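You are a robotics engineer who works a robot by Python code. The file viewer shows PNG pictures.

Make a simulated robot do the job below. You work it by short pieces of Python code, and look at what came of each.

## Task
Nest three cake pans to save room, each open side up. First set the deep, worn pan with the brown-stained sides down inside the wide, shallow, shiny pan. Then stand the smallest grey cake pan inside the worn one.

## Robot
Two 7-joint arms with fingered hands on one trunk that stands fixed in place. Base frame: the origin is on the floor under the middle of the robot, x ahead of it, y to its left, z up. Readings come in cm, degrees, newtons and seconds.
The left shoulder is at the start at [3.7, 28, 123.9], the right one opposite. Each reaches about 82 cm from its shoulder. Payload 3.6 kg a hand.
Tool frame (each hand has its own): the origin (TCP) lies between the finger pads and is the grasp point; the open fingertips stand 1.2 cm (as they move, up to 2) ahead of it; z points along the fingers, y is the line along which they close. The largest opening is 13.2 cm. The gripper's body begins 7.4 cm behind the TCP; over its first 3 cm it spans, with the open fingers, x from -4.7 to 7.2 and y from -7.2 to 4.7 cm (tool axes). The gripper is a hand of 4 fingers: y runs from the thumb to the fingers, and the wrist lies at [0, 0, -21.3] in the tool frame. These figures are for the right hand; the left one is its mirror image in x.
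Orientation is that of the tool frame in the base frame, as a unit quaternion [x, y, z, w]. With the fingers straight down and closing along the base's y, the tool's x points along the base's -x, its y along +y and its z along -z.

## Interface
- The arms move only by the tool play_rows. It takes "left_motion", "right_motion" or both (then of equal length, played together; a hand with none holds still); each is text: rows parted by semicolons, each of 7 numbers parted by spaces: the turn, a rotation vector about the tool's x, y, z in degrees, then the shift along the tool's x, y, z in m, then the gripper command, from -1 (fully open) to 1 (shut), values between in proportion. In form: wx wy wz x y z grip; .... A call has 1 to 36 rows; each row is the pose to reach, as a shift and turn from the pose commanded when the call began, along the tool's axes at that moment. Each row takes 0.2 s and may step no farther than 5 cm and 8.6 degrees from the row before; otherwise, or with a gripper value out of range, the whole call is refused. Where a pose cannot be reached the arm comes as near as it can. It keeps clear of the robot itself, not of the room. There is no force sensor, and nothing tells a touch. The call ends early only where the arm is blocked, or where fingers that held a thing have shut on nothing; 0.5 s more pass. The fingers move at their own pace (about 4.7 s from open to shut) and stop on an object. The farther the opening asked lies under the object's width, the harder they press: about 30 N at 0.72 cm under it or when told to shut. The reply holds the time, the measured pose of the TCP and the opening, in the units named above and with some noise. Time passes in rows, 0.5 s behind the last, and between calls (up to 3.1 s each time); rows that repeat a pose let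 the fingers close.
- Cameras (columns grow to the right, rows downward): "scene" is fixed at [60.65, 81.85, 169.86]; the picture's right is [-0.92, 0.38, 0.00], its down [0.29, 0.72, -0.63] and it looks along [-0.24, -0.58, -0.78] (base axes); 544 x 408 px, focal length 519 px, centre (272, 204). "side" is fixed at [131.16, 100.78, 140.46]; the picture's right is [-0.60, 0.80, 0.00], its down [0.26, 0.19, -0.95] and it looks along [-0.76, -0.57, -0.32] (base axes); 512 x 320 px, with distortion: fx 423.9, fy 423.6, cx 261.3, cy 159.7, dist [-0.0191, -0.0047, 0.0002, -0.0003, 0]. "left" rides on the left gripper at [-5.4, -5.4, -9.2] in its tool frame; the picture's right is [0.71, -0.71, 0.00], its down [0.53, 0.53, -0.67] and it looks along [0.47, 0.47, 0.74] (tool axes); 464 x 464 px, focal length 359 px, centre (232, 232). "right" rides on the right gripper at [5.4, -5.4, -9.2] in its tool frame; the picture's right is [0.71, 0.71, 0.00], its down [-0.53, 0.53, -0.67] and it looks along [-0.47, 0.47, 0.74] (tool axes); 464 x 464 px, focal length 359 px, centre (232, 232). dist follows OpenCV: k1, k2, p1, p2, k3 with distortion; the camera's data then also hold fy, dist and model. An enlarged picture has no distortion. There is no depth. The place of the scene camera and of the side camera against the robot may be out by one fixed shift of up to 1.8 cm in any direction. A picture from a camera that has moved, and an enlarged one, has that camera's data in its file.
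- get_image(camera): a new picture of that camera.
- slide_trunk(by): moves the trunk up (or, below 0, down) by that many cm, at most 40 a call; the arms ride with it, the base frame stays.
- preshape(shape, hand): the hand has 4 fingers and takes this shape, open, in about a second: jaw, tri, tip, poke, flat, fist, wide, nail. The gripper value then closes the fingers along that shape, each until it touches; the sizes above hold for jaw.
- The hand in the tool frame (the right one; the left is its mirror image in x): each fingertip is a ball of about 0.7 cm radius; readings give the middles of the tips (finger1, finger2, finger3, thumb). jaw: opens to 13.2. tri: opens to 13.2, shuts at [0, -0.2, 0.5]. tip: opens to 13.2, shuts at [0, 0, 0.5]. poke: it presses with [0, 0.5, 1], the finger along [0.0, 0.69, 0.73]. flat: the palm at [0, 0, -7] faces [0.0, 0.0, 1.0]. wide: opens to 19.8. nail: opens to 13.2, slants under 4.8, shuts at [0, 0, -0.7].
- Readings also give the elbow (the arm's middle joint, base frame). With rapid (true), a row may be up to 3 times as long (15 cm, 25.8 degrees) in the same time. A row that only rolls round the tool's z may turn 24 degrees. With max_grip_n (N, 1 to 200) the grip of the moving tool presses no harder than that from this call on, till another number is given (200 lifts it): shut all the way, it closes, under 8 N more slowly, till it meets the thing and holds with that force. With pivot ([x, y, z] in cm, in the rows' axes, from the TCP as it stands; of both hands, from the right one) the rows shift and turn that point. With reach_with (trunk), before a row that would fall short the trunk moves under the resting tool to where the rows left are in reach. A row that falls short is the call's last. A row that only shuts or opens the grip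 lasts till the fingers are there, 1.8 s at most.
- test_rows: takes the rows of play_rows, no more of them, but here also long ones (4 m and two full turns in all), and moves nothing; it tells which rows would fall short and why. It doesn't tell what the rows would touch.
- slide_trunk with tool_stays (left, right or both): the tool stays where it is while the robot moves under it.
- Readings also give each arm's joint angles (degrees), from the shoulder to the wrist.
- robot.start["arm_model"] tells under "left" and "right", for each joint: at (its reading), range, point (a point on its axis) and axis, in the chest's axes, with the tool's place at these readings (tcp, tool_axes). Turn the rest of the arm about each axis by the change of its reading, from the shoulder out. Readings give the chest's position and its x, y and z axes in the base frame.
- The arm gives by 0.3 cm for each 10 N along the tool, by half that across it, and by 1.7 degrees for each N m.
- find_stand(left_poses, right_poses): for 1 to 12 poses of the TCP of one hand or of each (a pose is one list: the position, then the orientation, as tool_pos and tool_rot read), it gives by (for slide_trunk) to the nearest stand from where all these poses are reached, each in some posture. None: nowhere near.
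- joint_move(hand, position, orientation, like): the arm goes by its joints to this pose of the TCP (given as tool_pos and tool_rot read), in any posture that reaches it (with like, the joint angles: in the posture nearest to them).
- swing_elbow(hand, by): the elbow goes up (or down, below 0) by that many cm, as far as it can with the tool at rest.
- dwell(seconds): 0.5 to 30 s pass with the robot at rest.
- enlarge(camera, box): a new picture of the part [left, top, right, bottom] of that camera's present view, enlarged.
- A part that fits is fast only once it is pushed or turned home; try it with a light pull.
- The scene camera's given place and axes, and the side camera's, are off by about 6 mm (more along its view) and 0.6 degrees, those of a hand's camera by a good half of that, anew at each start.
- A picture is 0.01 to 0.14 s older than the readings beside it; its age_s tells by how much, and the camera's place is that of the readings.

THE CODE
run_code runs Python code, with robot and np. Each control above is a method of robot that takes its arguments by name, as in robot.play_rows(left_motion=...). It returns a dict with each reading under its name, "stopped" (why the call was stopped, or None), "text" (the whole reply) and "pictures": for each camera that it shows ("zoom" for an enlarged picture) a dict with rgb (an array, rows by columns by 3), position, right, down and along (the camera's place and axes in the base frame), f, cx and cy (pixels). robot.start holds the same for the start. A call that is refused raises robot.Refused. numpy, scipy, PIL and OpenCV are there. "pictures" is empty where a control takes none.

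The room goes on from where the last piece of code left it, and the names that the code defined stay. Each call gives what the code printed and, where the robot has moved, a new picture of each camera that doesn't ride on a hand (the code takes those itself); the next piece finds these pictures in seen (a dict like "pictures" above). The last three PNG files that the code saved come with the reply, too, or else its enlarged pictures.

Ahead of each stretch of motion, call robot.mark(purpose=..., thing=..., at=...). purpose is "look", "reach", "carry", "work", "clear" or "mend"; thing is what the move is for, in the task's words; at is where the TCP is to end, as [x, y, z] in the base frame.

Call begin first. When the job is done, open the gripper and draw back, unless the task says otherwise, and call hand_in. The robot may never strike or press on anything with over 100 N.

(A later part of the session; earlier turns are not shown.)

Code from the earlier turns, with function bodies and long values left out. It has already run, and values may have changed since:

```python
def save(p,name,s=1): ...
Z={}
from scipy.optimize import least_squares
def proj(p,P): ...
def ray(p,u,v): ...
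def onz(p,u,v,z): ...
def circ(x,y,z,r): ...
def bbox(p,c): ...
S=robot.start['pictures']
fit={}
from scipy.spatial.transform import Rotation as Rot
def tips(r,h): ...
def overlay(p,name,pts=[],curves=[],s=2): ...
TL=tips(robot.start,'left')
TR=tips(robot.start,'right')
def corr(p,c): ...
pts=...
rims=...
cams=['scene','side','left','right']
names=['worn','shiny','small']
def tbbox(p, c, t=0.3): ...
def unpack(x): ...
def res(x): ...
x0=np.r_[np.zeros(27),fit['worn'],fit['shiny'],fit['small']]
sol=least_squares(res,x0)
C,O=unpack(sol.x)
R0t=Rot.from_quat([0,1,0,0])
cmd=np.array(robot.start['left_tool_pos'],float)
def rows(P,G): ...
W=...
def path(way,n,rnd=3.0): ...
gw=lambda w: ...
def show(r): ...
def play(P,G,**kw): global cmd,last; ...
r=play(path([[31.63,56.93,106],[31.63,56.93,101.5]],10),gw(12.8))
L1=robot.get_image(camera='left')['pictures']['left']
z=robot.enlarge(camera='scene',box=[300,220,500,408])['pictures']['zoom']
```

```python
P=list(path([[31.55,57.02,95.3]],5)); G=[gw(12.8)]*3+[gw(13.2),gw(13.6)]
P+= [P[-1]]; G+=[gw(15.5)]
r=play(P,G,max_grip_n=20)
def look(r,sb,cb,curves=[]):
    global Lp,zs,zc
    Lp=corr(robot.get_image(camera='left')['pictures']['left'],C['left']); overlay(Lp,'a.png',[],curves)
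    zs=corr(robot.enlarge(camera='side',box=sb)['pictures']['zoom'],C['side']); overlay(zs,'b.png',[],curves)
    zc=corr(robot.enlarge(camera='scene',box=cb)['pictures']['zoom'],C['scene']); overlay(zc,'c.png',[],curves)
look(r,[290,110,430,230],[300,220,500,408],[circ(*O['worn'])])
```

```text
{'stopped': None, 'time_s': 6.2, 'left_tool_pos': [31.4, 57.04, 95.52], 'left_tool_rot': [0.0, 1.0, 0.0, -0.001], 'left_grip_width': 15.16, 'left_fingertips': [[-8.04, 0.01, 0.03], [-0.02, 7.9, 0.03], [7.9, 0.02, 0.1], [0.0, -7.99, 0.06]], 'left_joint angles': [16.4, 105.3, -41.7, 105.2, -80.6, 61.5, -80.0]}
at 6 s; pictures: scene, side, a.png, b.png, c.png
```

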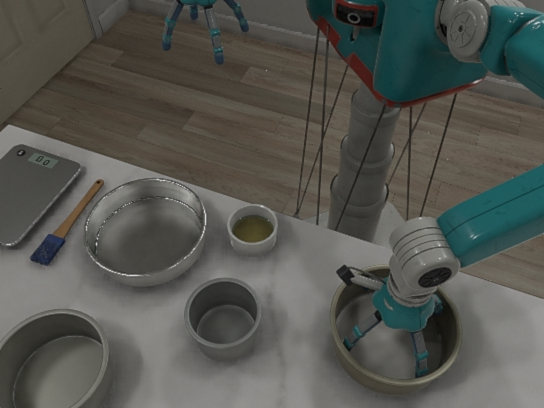

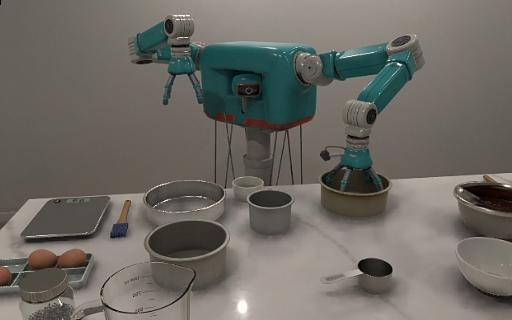

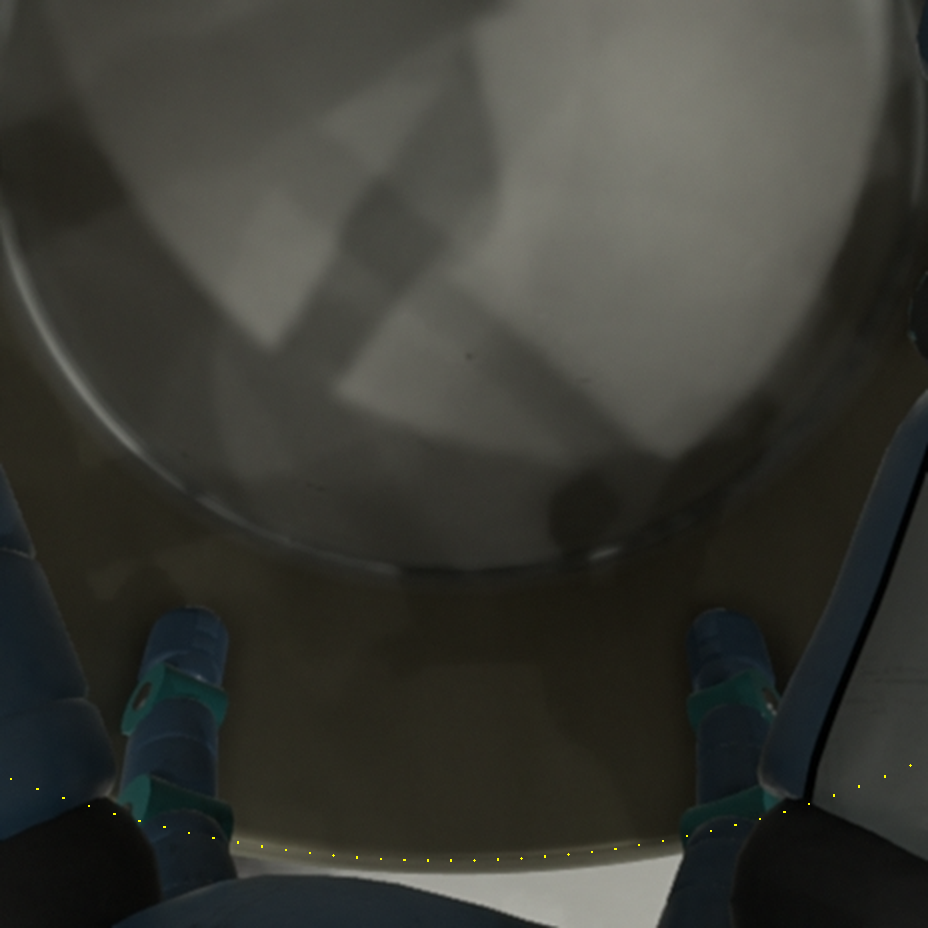

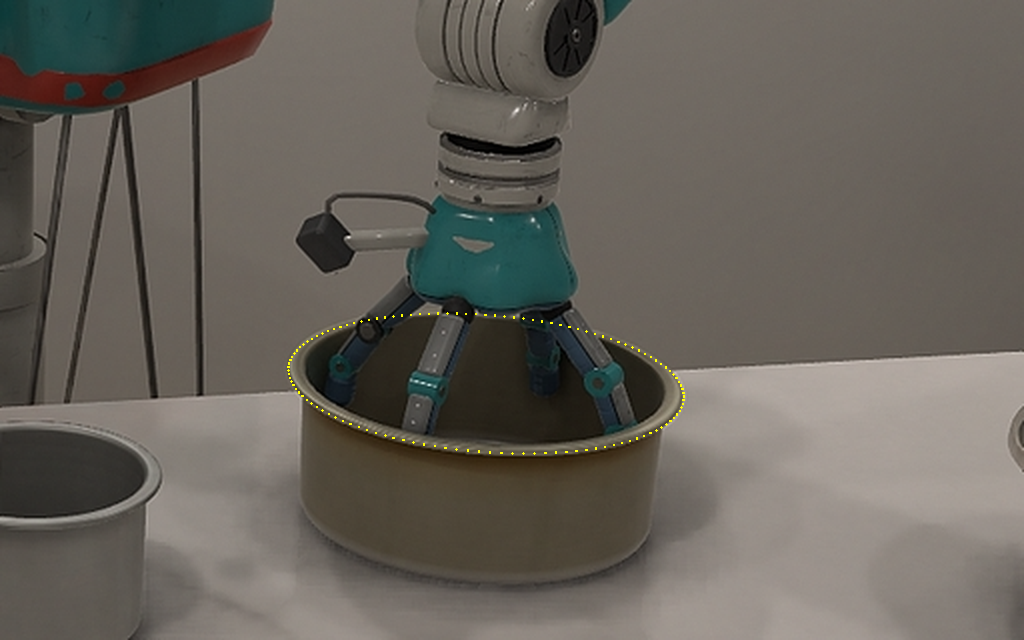

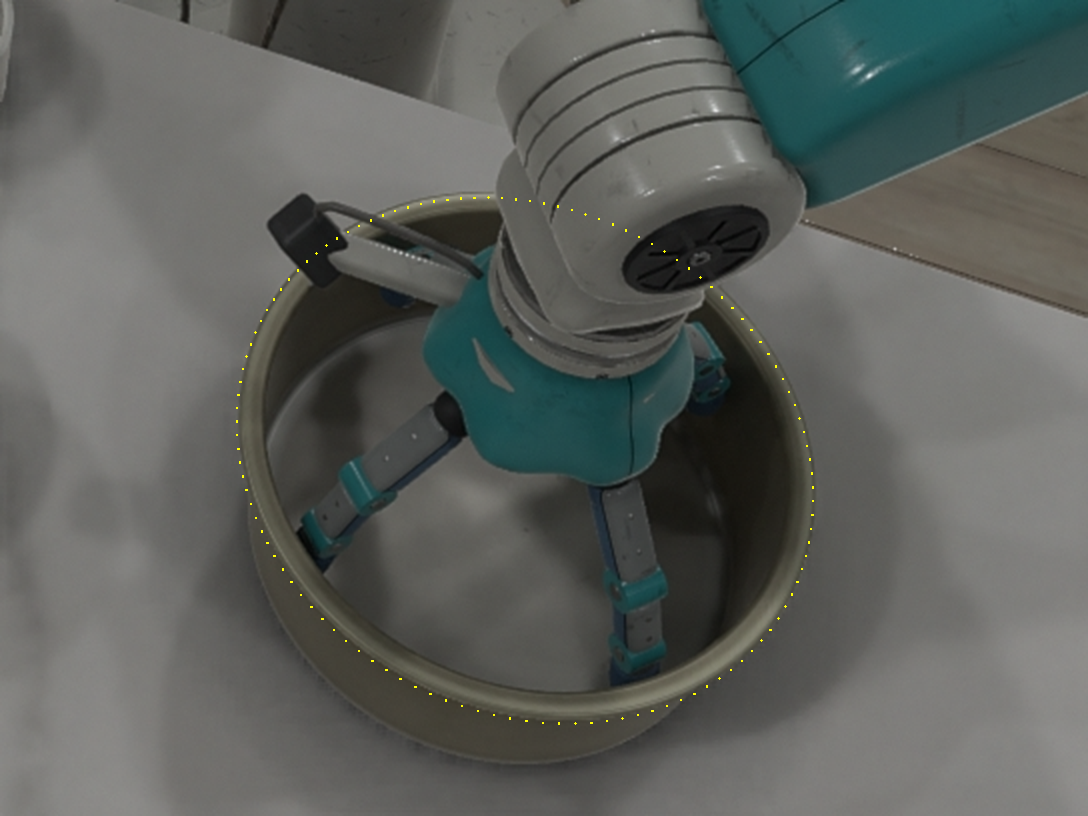

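```python
robot.mark(purpose='carry',thing='deep, worn pan',at=[61.7,23.0,95.5])
Lg=Lp
r=play(path([[31.55,57.02,98.3]],4),gw(15.5))
w=O['worn']+[0,0,3,0]
look(r,[290,110,430,230],[300,220,500,408],[circ(*w)])
```

```text
{'stopped': None, 'time_s': 7.5, 'left_tool_pos': [31.54, 57.07, 98.35], 'left_tool_rot': [0.0, 1.0, 0.0, -0.001], 'left_grip_width': 14.75, 'left_fingertips': [[-7.94, 0.04, 0.14], [-0.02, 7.9, 0.03], [7.89, 0.06, 0.21], [0.03, -8.08, 0.16]], 'left_joint angles': [17.4, 108.7, -40.3, 106.1, -76.9, 63.4, -81.2]}
at 9 s; pictures: scene, side, a.png, b.png, c.png
```

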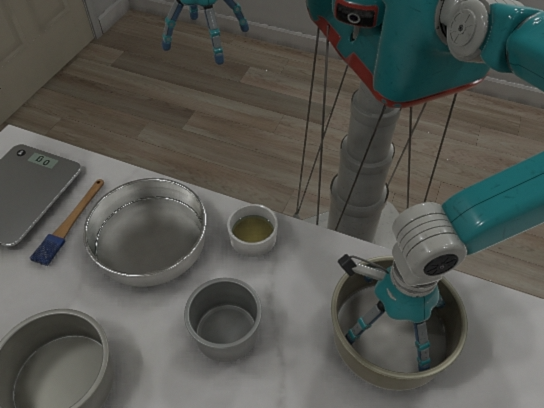

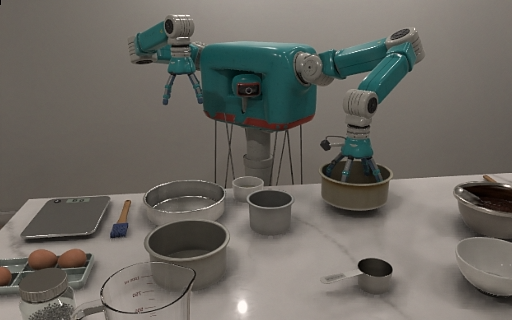

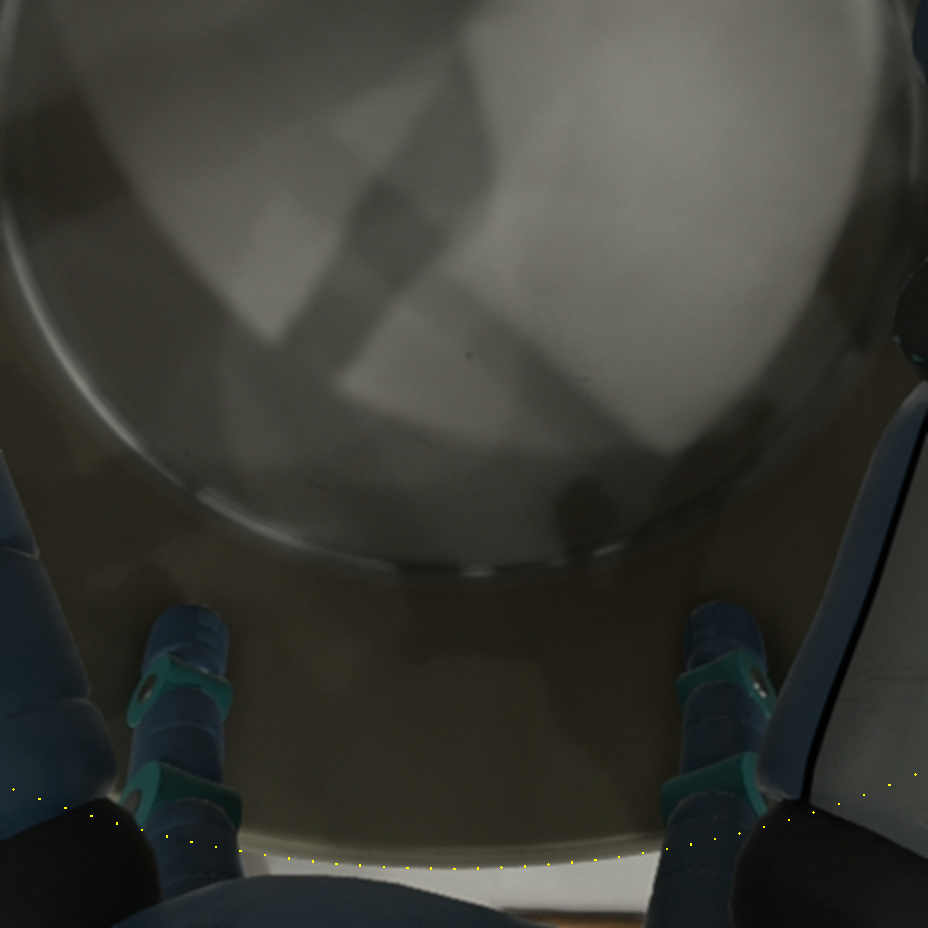

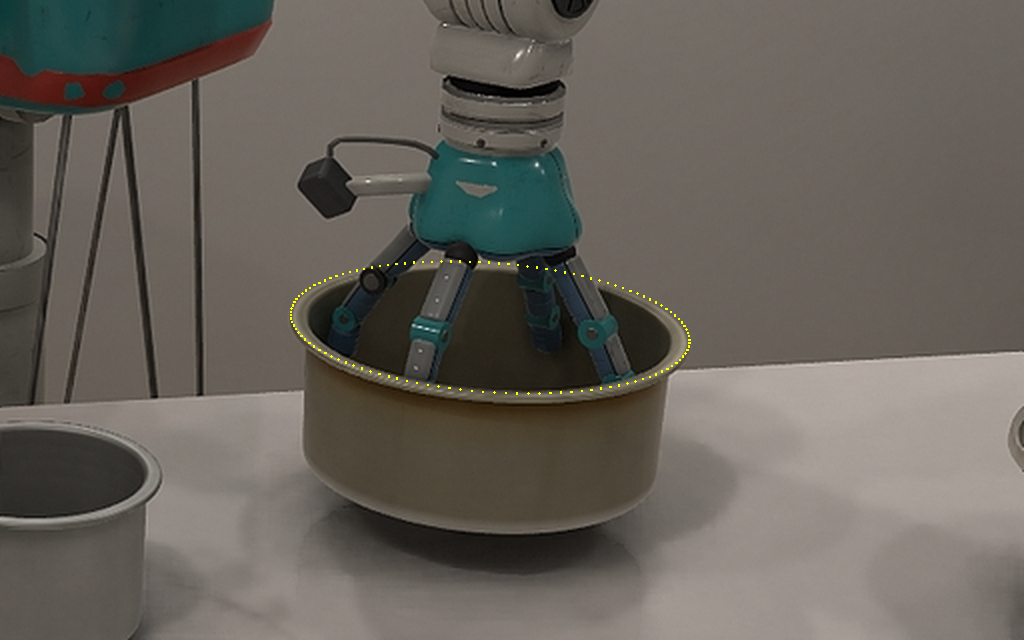

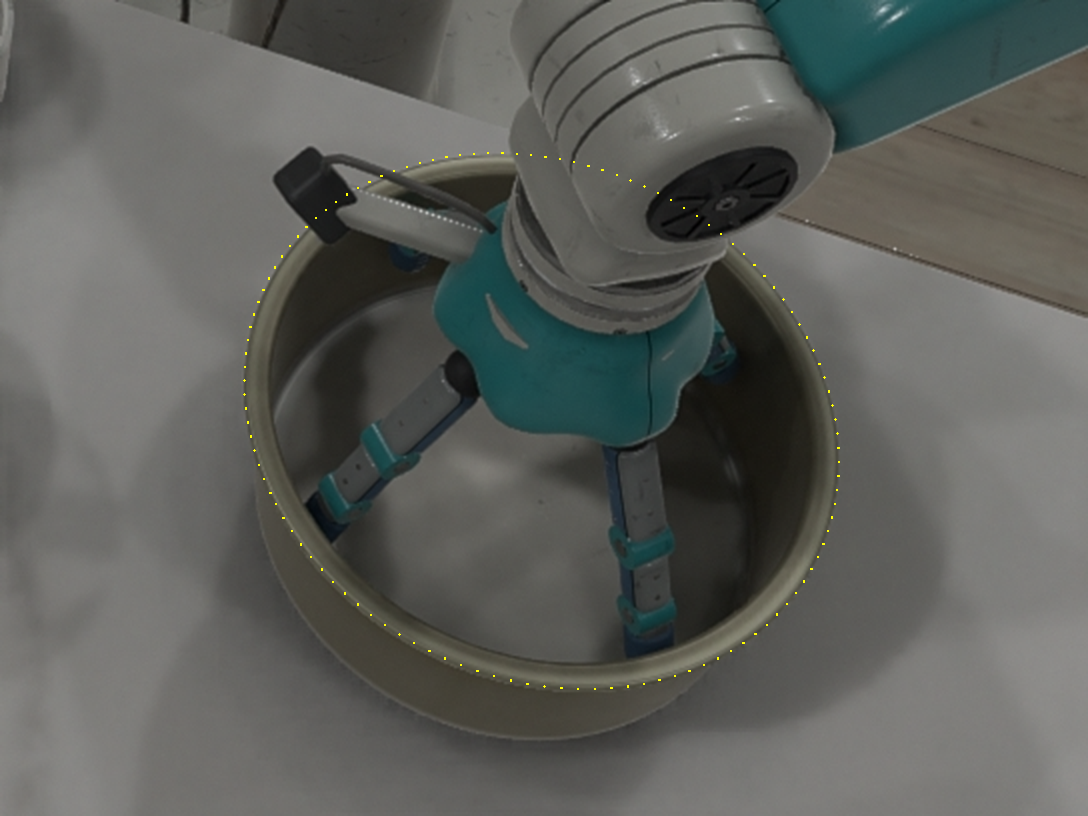

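```python
r=play(path([[31.55,57.02,101.0]],4),[gw(16.0),gw(16.4),gw(16.8),gw(16.8)])
w=O['worn']+[0,0,5.5,0]
look(r,[290,110,430,230],[300,220,500,408],[circ(*w)])
```

```text
{'stopped': None, 'time_s': 11.8, 'left_tool_pos': [31.48, 57.01, 101.12], 'left_tool_rot': [0.0, 1.0, 0.0, -0.001], 'left_grip_width': 14.55, 'left_fingertips': [[-7.93, 0.03, 0.33], [0.02, 7.87, 0.39], [7.77, 0.0, 0.41], [0.07, -7.97, -0.14]], 'left_joint angles': [18.5, 112.1, -39.2, 106.6, -73.1, 65.1, -82.6]}
at 13 s; pictures: scene, side, a.png, b.png, c.png
```

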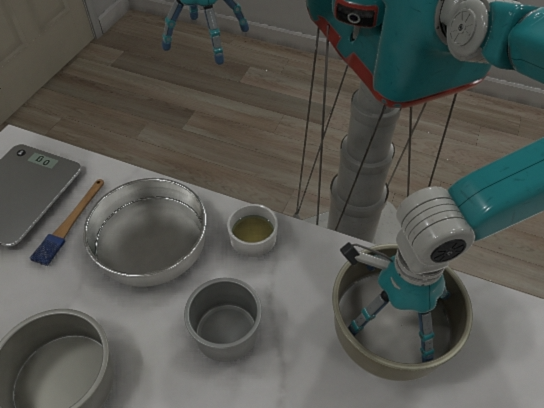

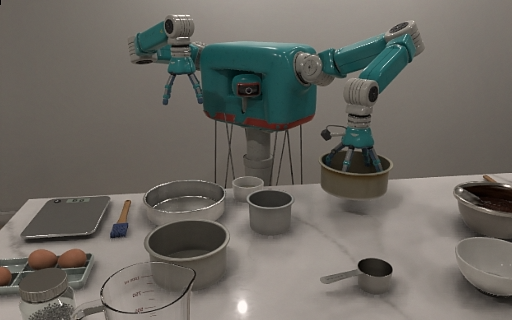

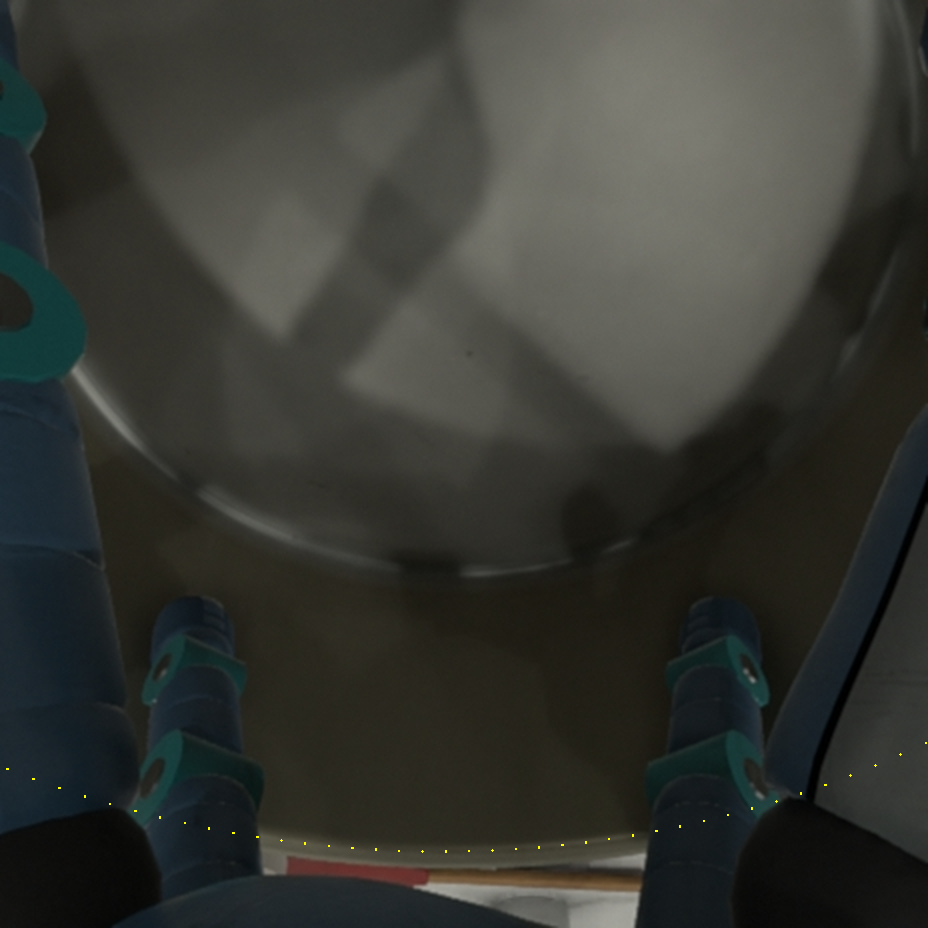

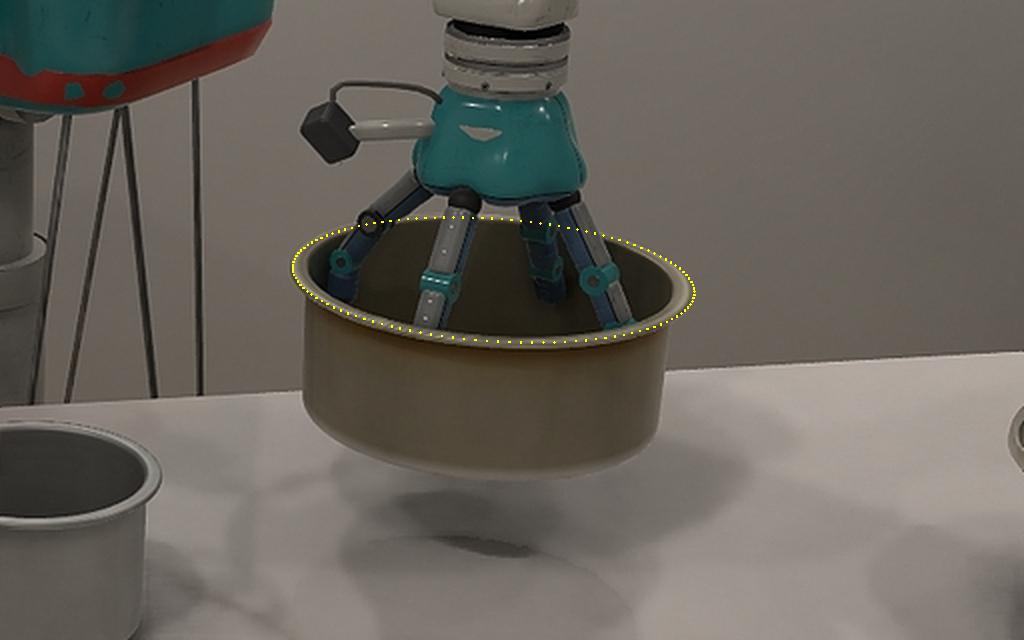

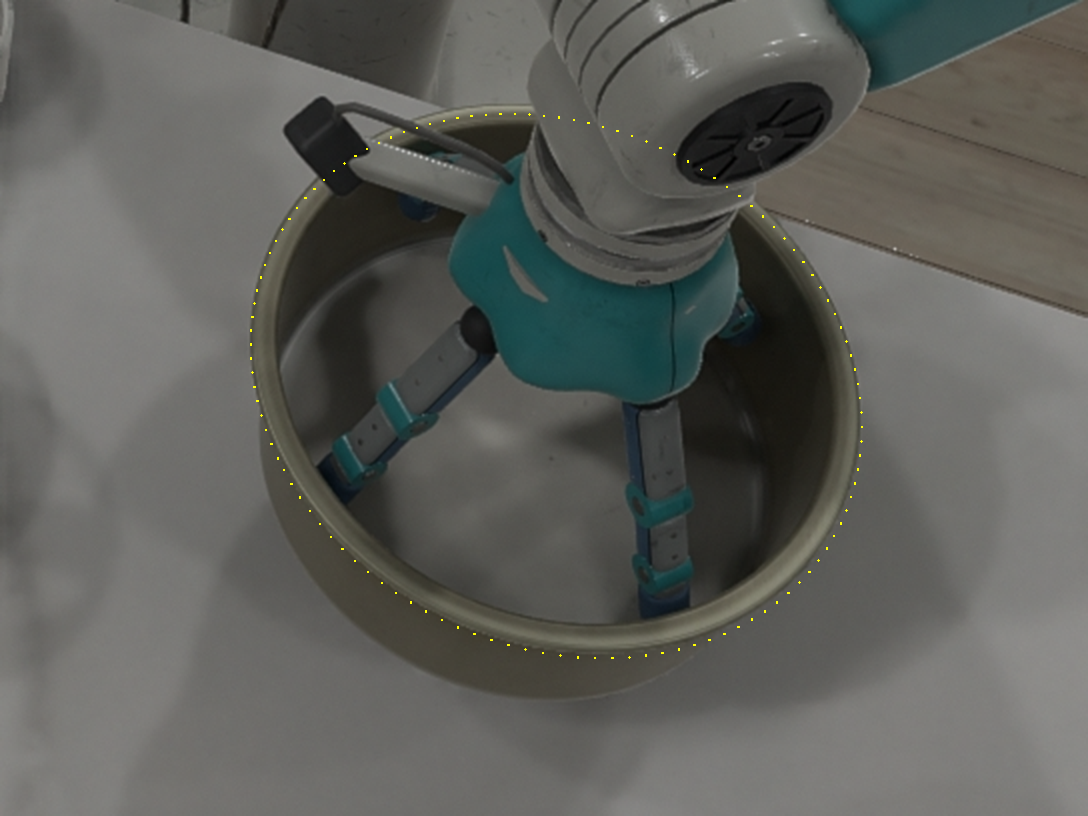

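```python
r=play(path([[31.55,57.02,106.2],[61.7,23.1,106.2],[61.7,23.1,102.6]],18,rnd=4),gw(16.8))
def look2(r,curves=[],sb=[115,120,255,240],cb=[50,110,250,300]):
    global Rp,zs,zc
    Rp=corr(robot.get_image(camera='right')['pictures']['right'],C['right']); overlay(Rp,'a.png',[],curves)
    zs=corr(robot.enlarge(camera='side',box=sb)['pictures']['zoom'],C['side']); overlay(zs,'b.png',[],curves)
    zc=corr(robot.enlarge(camera='scene',box=cb)['pictures']['zoom'],C['scene']); overlay(zc,'c.png',[],curves)
look2(r,[circ(*O['shiny']),circ(61.7,23,102.6+2.8,9.77),circ(61.7,23,102.6-4.4,8.85)])
```

```text
{'stopped': None, 'time_s': 19.0, 'left_tool_pos': [61.73, 23.11, 102.6], 'left_tool_rot': [0.0, 1.0, 0.001, -0.001], 'left_grip_width': 14.86, 'left_fingertips': [[-7.93, 0.03, 0.33], [0.02, 7.21, 0.66], [7.77, 0.0, 0.41], [-0.02, -8.56, -0.39]], 'left_joint angles': [79.3, 31.0, -56.5, 45.6, -104.4, 95.5, -62.3]}
at 20 s; pictures: scene, side, a.png, b.png, c.png
```

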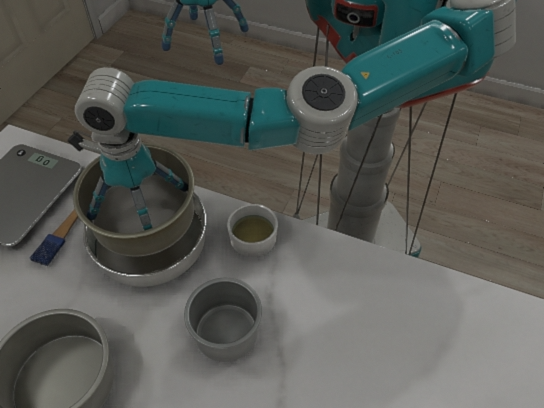

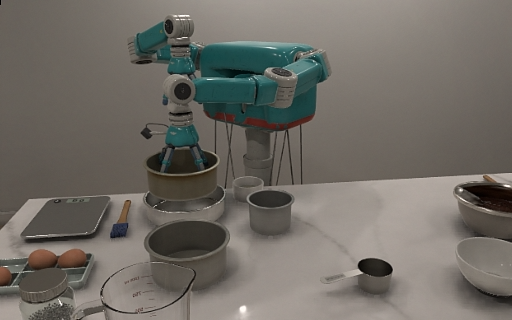

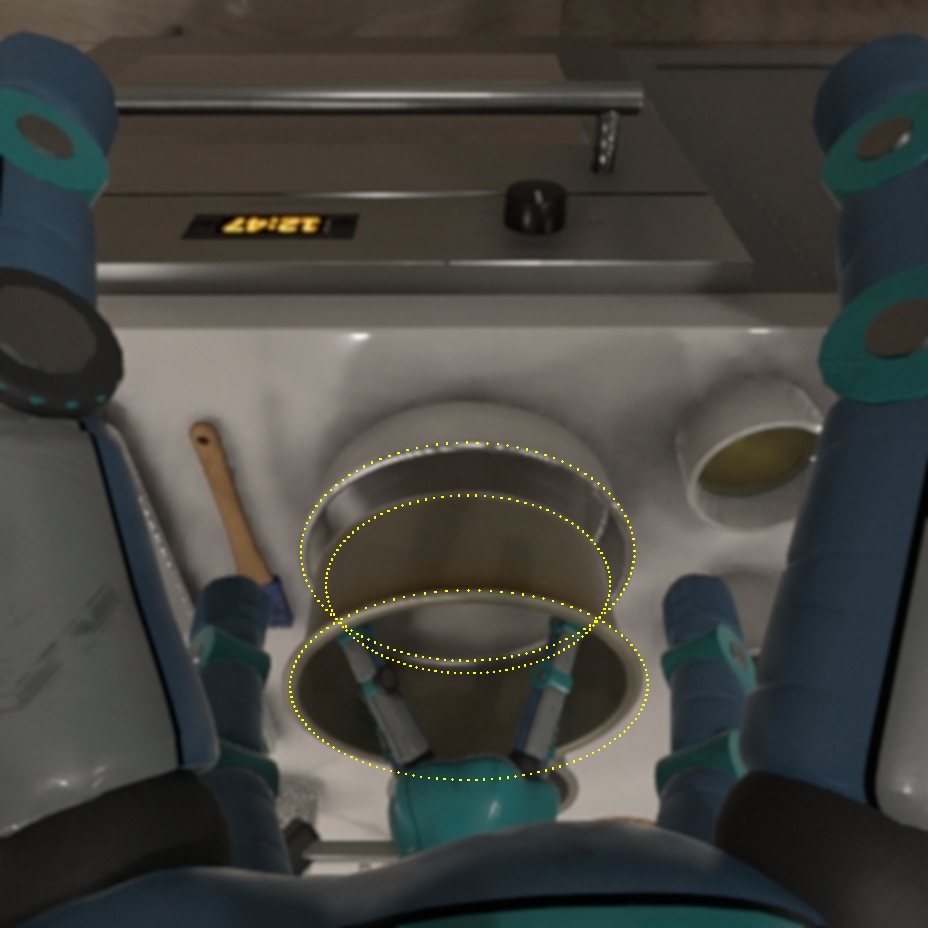

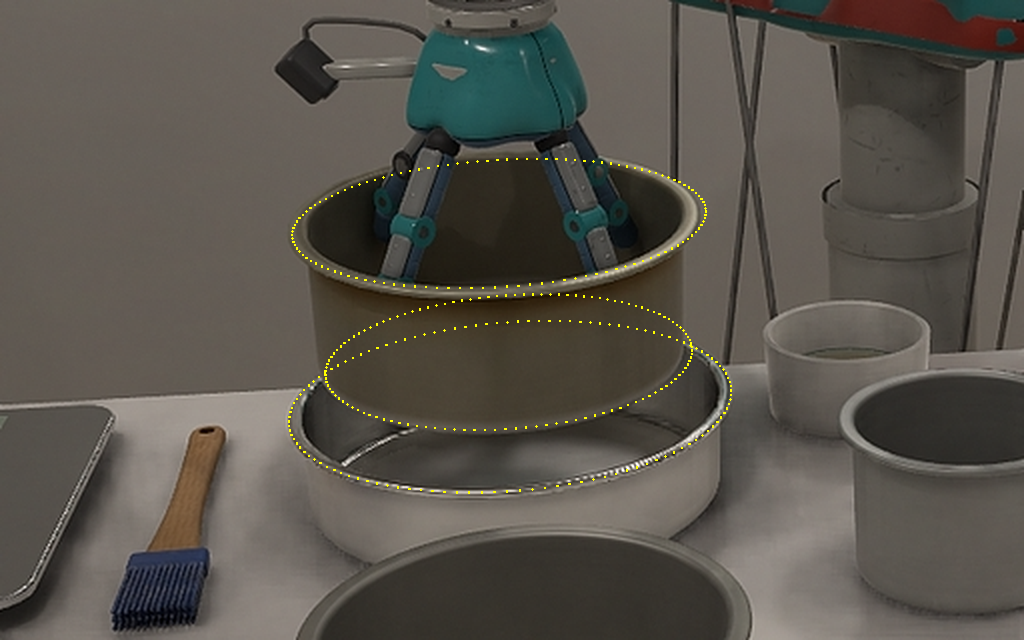

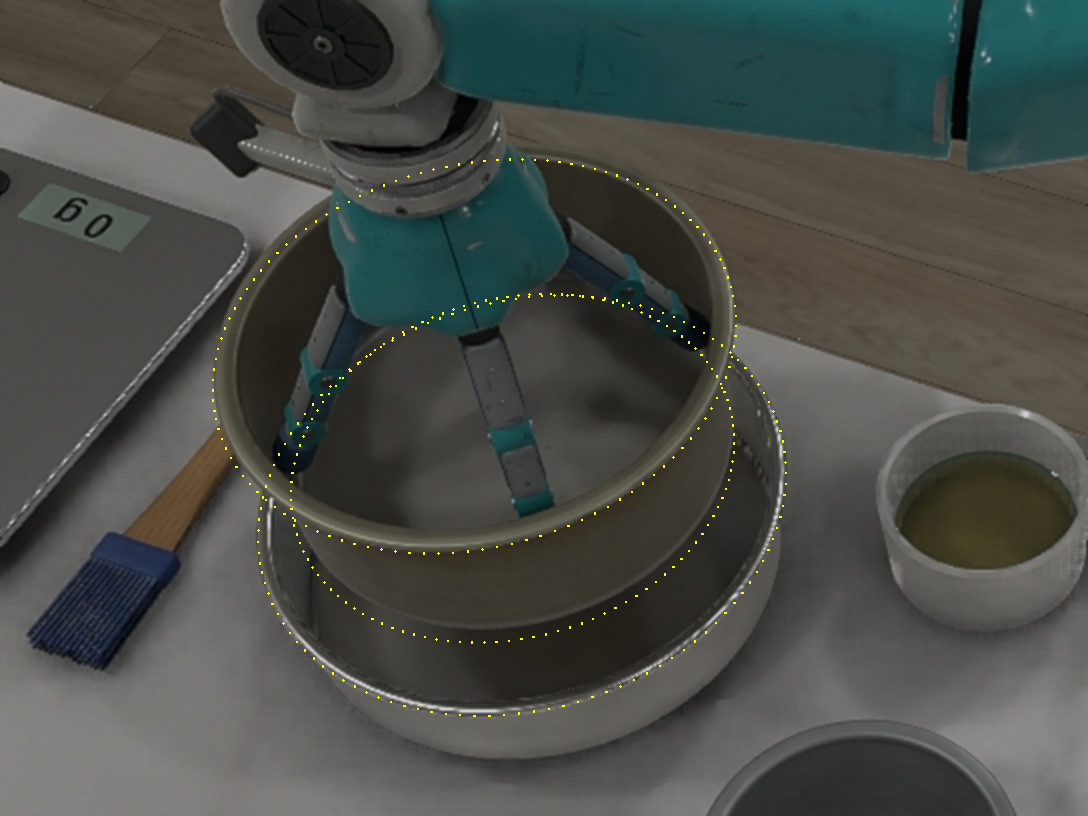

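```python
robot.mark(purpose='carry',thing='deep, worn pan',at=[61.7,23.7,95.75])
P=[[61.7,23.3,102.1],[61.7,23.6,101.1],[61.7,23.7,99.8],[61.7,23.7,98.5],[61.7,23.7,97.4],[61.7,23.7,96.6],[61.7,23.7,96.1],[61.7,23.7,95.75]]
r=play(P,gw(16.8))
look2(r,[circ(*O['shiny']),circ(61.7,23,98.55,9.77)])
```

```text
{'stopped': None, 'time_s': 22.4, 'left_tool_pos': [61.62, 23.67, 96.36], 'left_tool_rot': [0.0, 1.0, 0.009, 0.002], 'left_grip_width': 14.78, 'left_fingertips': [[-7.93, 0.03, 0.33], [0.02, 7.21, 0.66], [7.77, 0.0, 0.41], [-0.02, -8.56, -0.39]], 'left_joint angles': [74.7, 28.8, -59.0, 42.9, -106.4, 89.1, -63.8]}
at 24 s; pictures: scene, side, a.png, b.png, c.png
```

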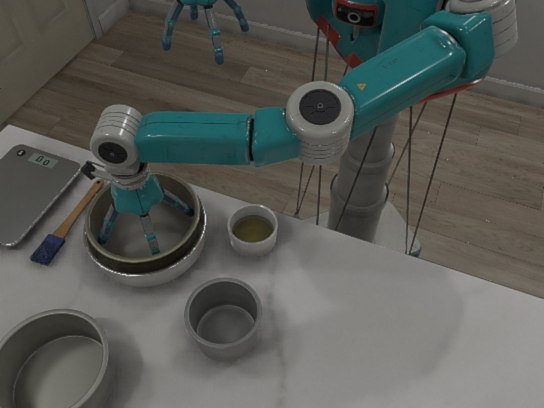

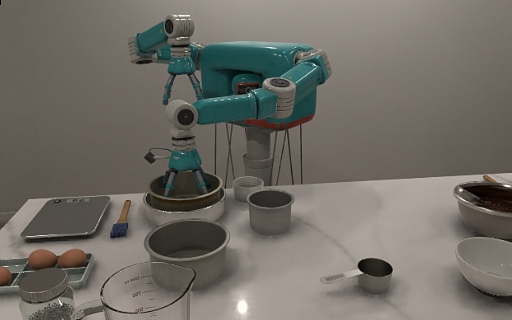

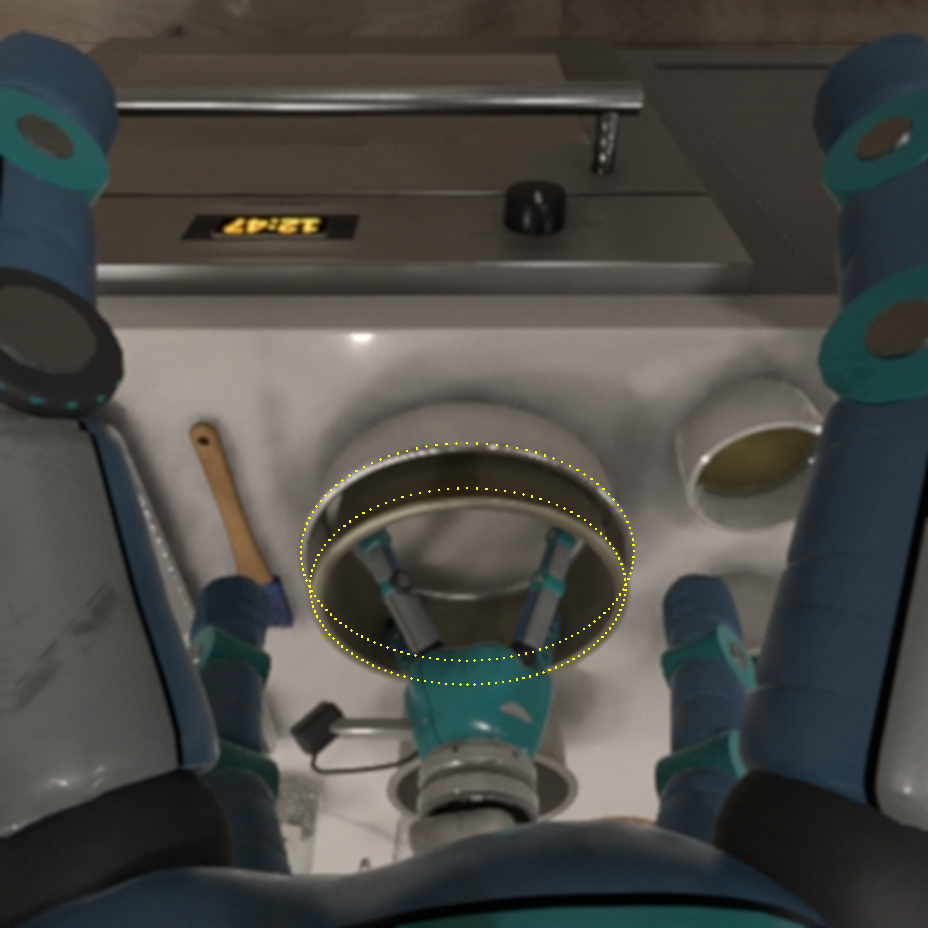

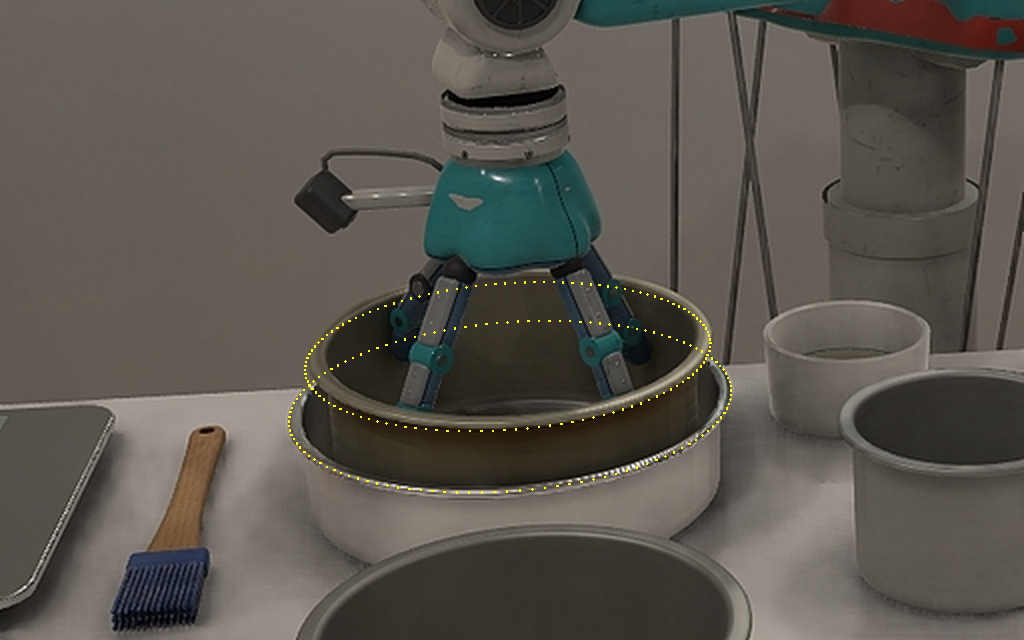

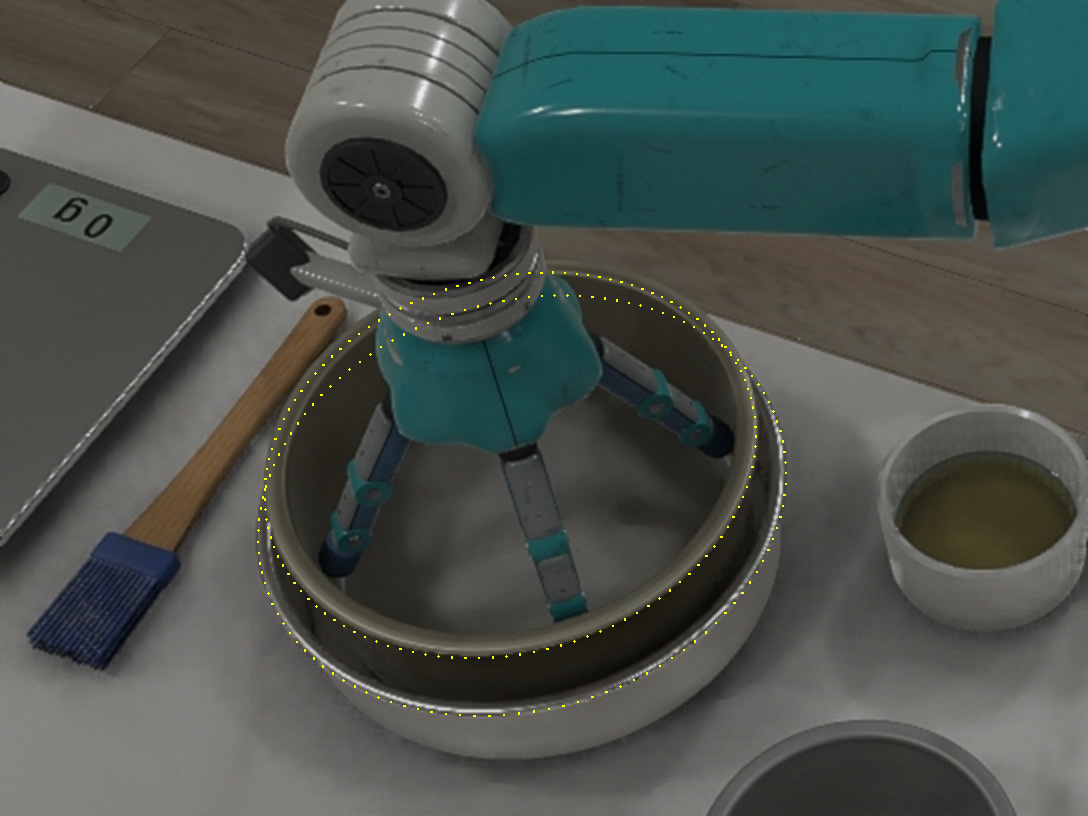

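```python
robot.mark(purpose='clear',thing='deep, worn pan',at=[61.7,23.2,102.5])
r=play([[61.7,23.7,96.15],[61.7,23.7,96.15]],gw(12.4))
t=np.array(r['left_fingertips']); rad=np.hypot(t[:,0],t[:,1]); print(rad)
if r['left_grip_width']<13.0 and rad.max()<7.4:
    robot.mark(purpose='reach',thing='smallest grey cake pan',at=[54.76,45.55,97.5])
    P=path([[61.7,23.0,103.5],[54.72,45.6,103.5],[54.72,45.6,101.5]],13,rnd=3)
    r=play(P,[gw(12.4)]*6+[gw(13.0)]+[gw(13.6)]*6)
    look(r,[130,120,320,250],[60,150,300,380],[circ(*O['small']),circ(61.7,23,98.55,9.77)])
```

```text
{'stopped': None, 'time_s': 24.7, 'left_tool_pos': [61.58, 23.65, 96.33], 'left_tool_rot': [0.0, 1.0, 0.001, -0.002], 'left_grip_width': 12.47, 'left_fingertips': [[-6.77, -0.01, 0.59], [0.03, 6.65, 0.66], [6.7, 0.05, 0.59], [0.05, -6.86, 0.42]], 'left_joint angles': [74.6, 29.1, -58.5, 43.0, -105.7, 89.1, -64.1]}
[6.77000739 6.65006767 6.70018656 6.86018221]
{'stopped': None, 'time_s': 27.8, 'left_tool_pos': [54.7, 45.6, 101.68], 'left_tool_rot': [0.0, 1.0, 0.001, -0.002], 'left_grip_width': 13.39, 'left_fingertips': [[-7.56, -0.03, 0.4], [0.0, 7.31, 0.38], [7.35, 0.01, 0.34], [0.0, -7.39, 0.41]], 'left_joint angles': [63.3, 62.0, -51.1, 65.7, -98.5, 94.5, -75.4]}
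at 28 s; pictures: scene, side, a.png, b.png, c.png
```

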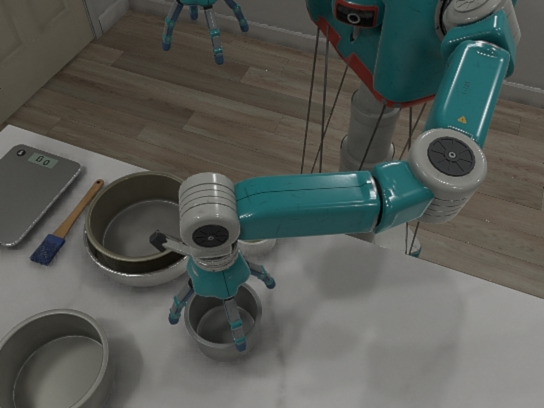

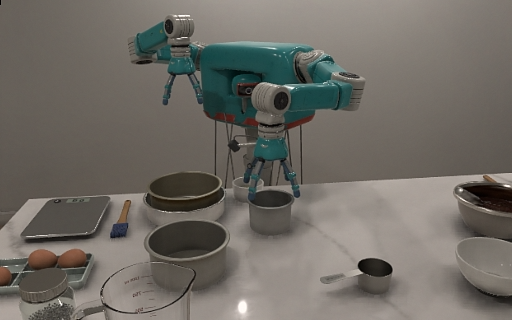

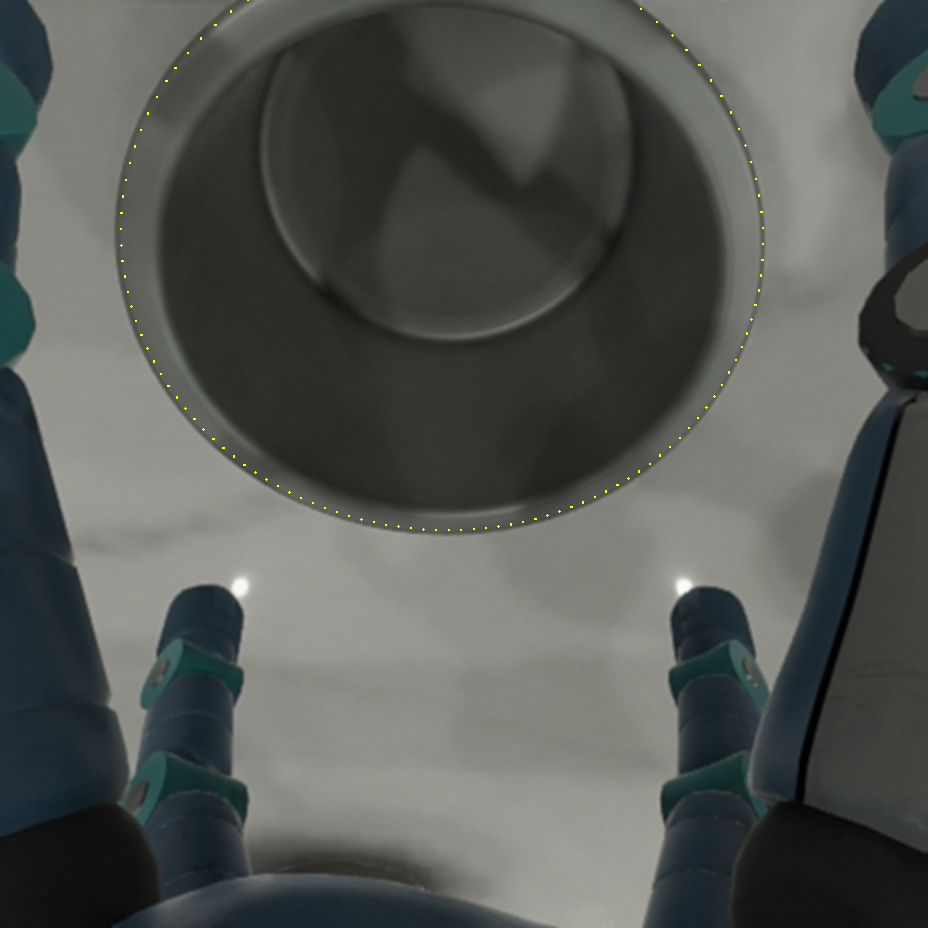

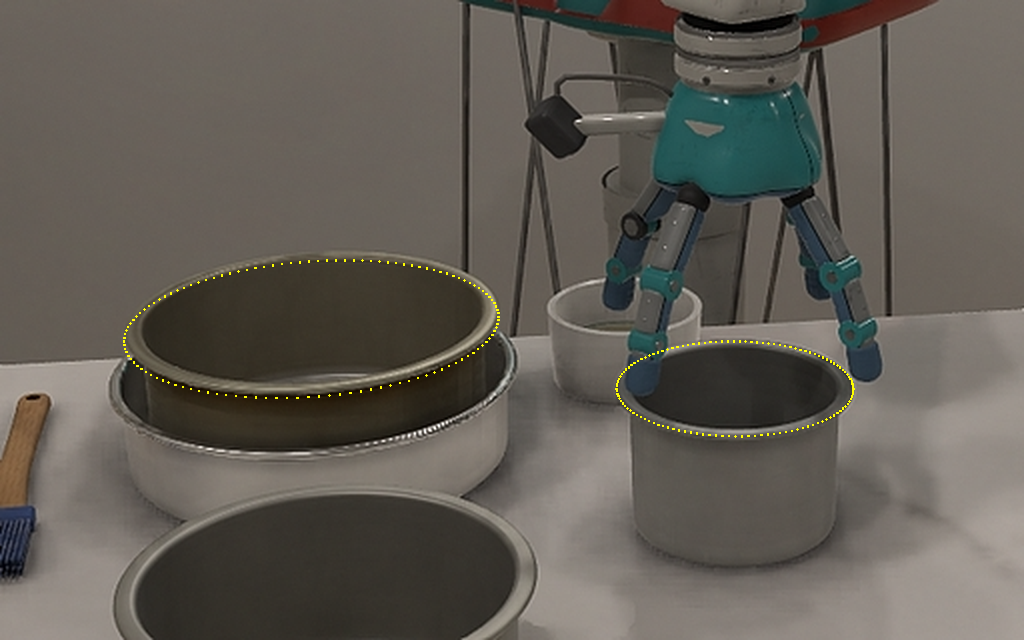

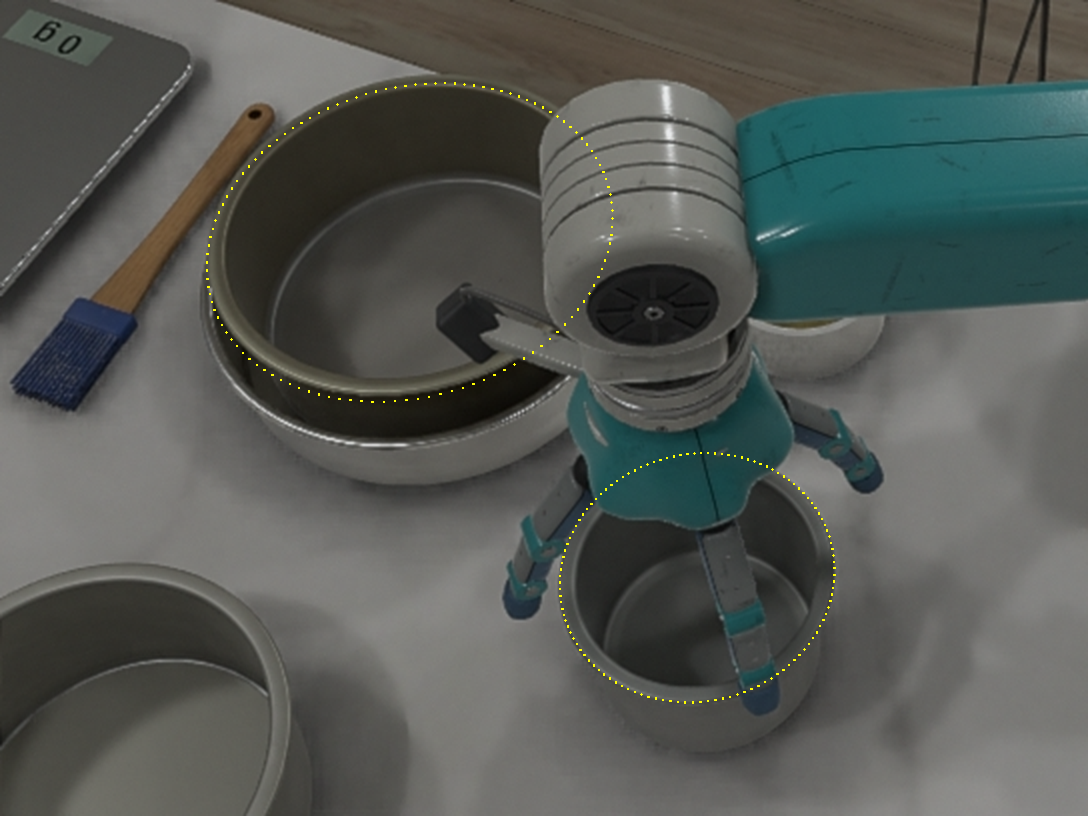

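```python
robot.mark(purpose='reach',thing='smallest grey cake pan',at=[54.85,45.7,97.85])
P=list(path([[54.85,45.7,97.85]],4)); P+=[P[-1]]
r=play(P,[gw(13.6)]*4+[gw(10.0)],max_grip_n=15)
look(r,[200,130,340,245],[150,230,310,380],[circ(*O['small'])])
Rp=corr(robot.enlarge(camera='right',box=[130,180,340,390])['pictures']['zoom'],C['right']); overlay(Rp,'c.png',[],[circ(*O['shiny']),circ(61.7,23,98.85,9.77)])
```

```text
{'stopped': None, 'time_s': 31.0, 'left_tool_pos': [54.79, 45.76, 97.86], 'left_tool_rot': [0.0, 1.0, 0.001, -0.002], 'left_grip_width': 10.82, 'left_fingertips': [[-5.84, 0.02, 0.55], [0.01, 5.68, 0.61], [5.75, 0.01, 0.56], [0.04, -6.26, 0.55]], 'left_joint angles': [60.6, 60.1, -52.2, 63.9, -99.7, 90.5, -76.3]}
at 31 s; pictures: scene, side, a.png, b.png, c.png
```

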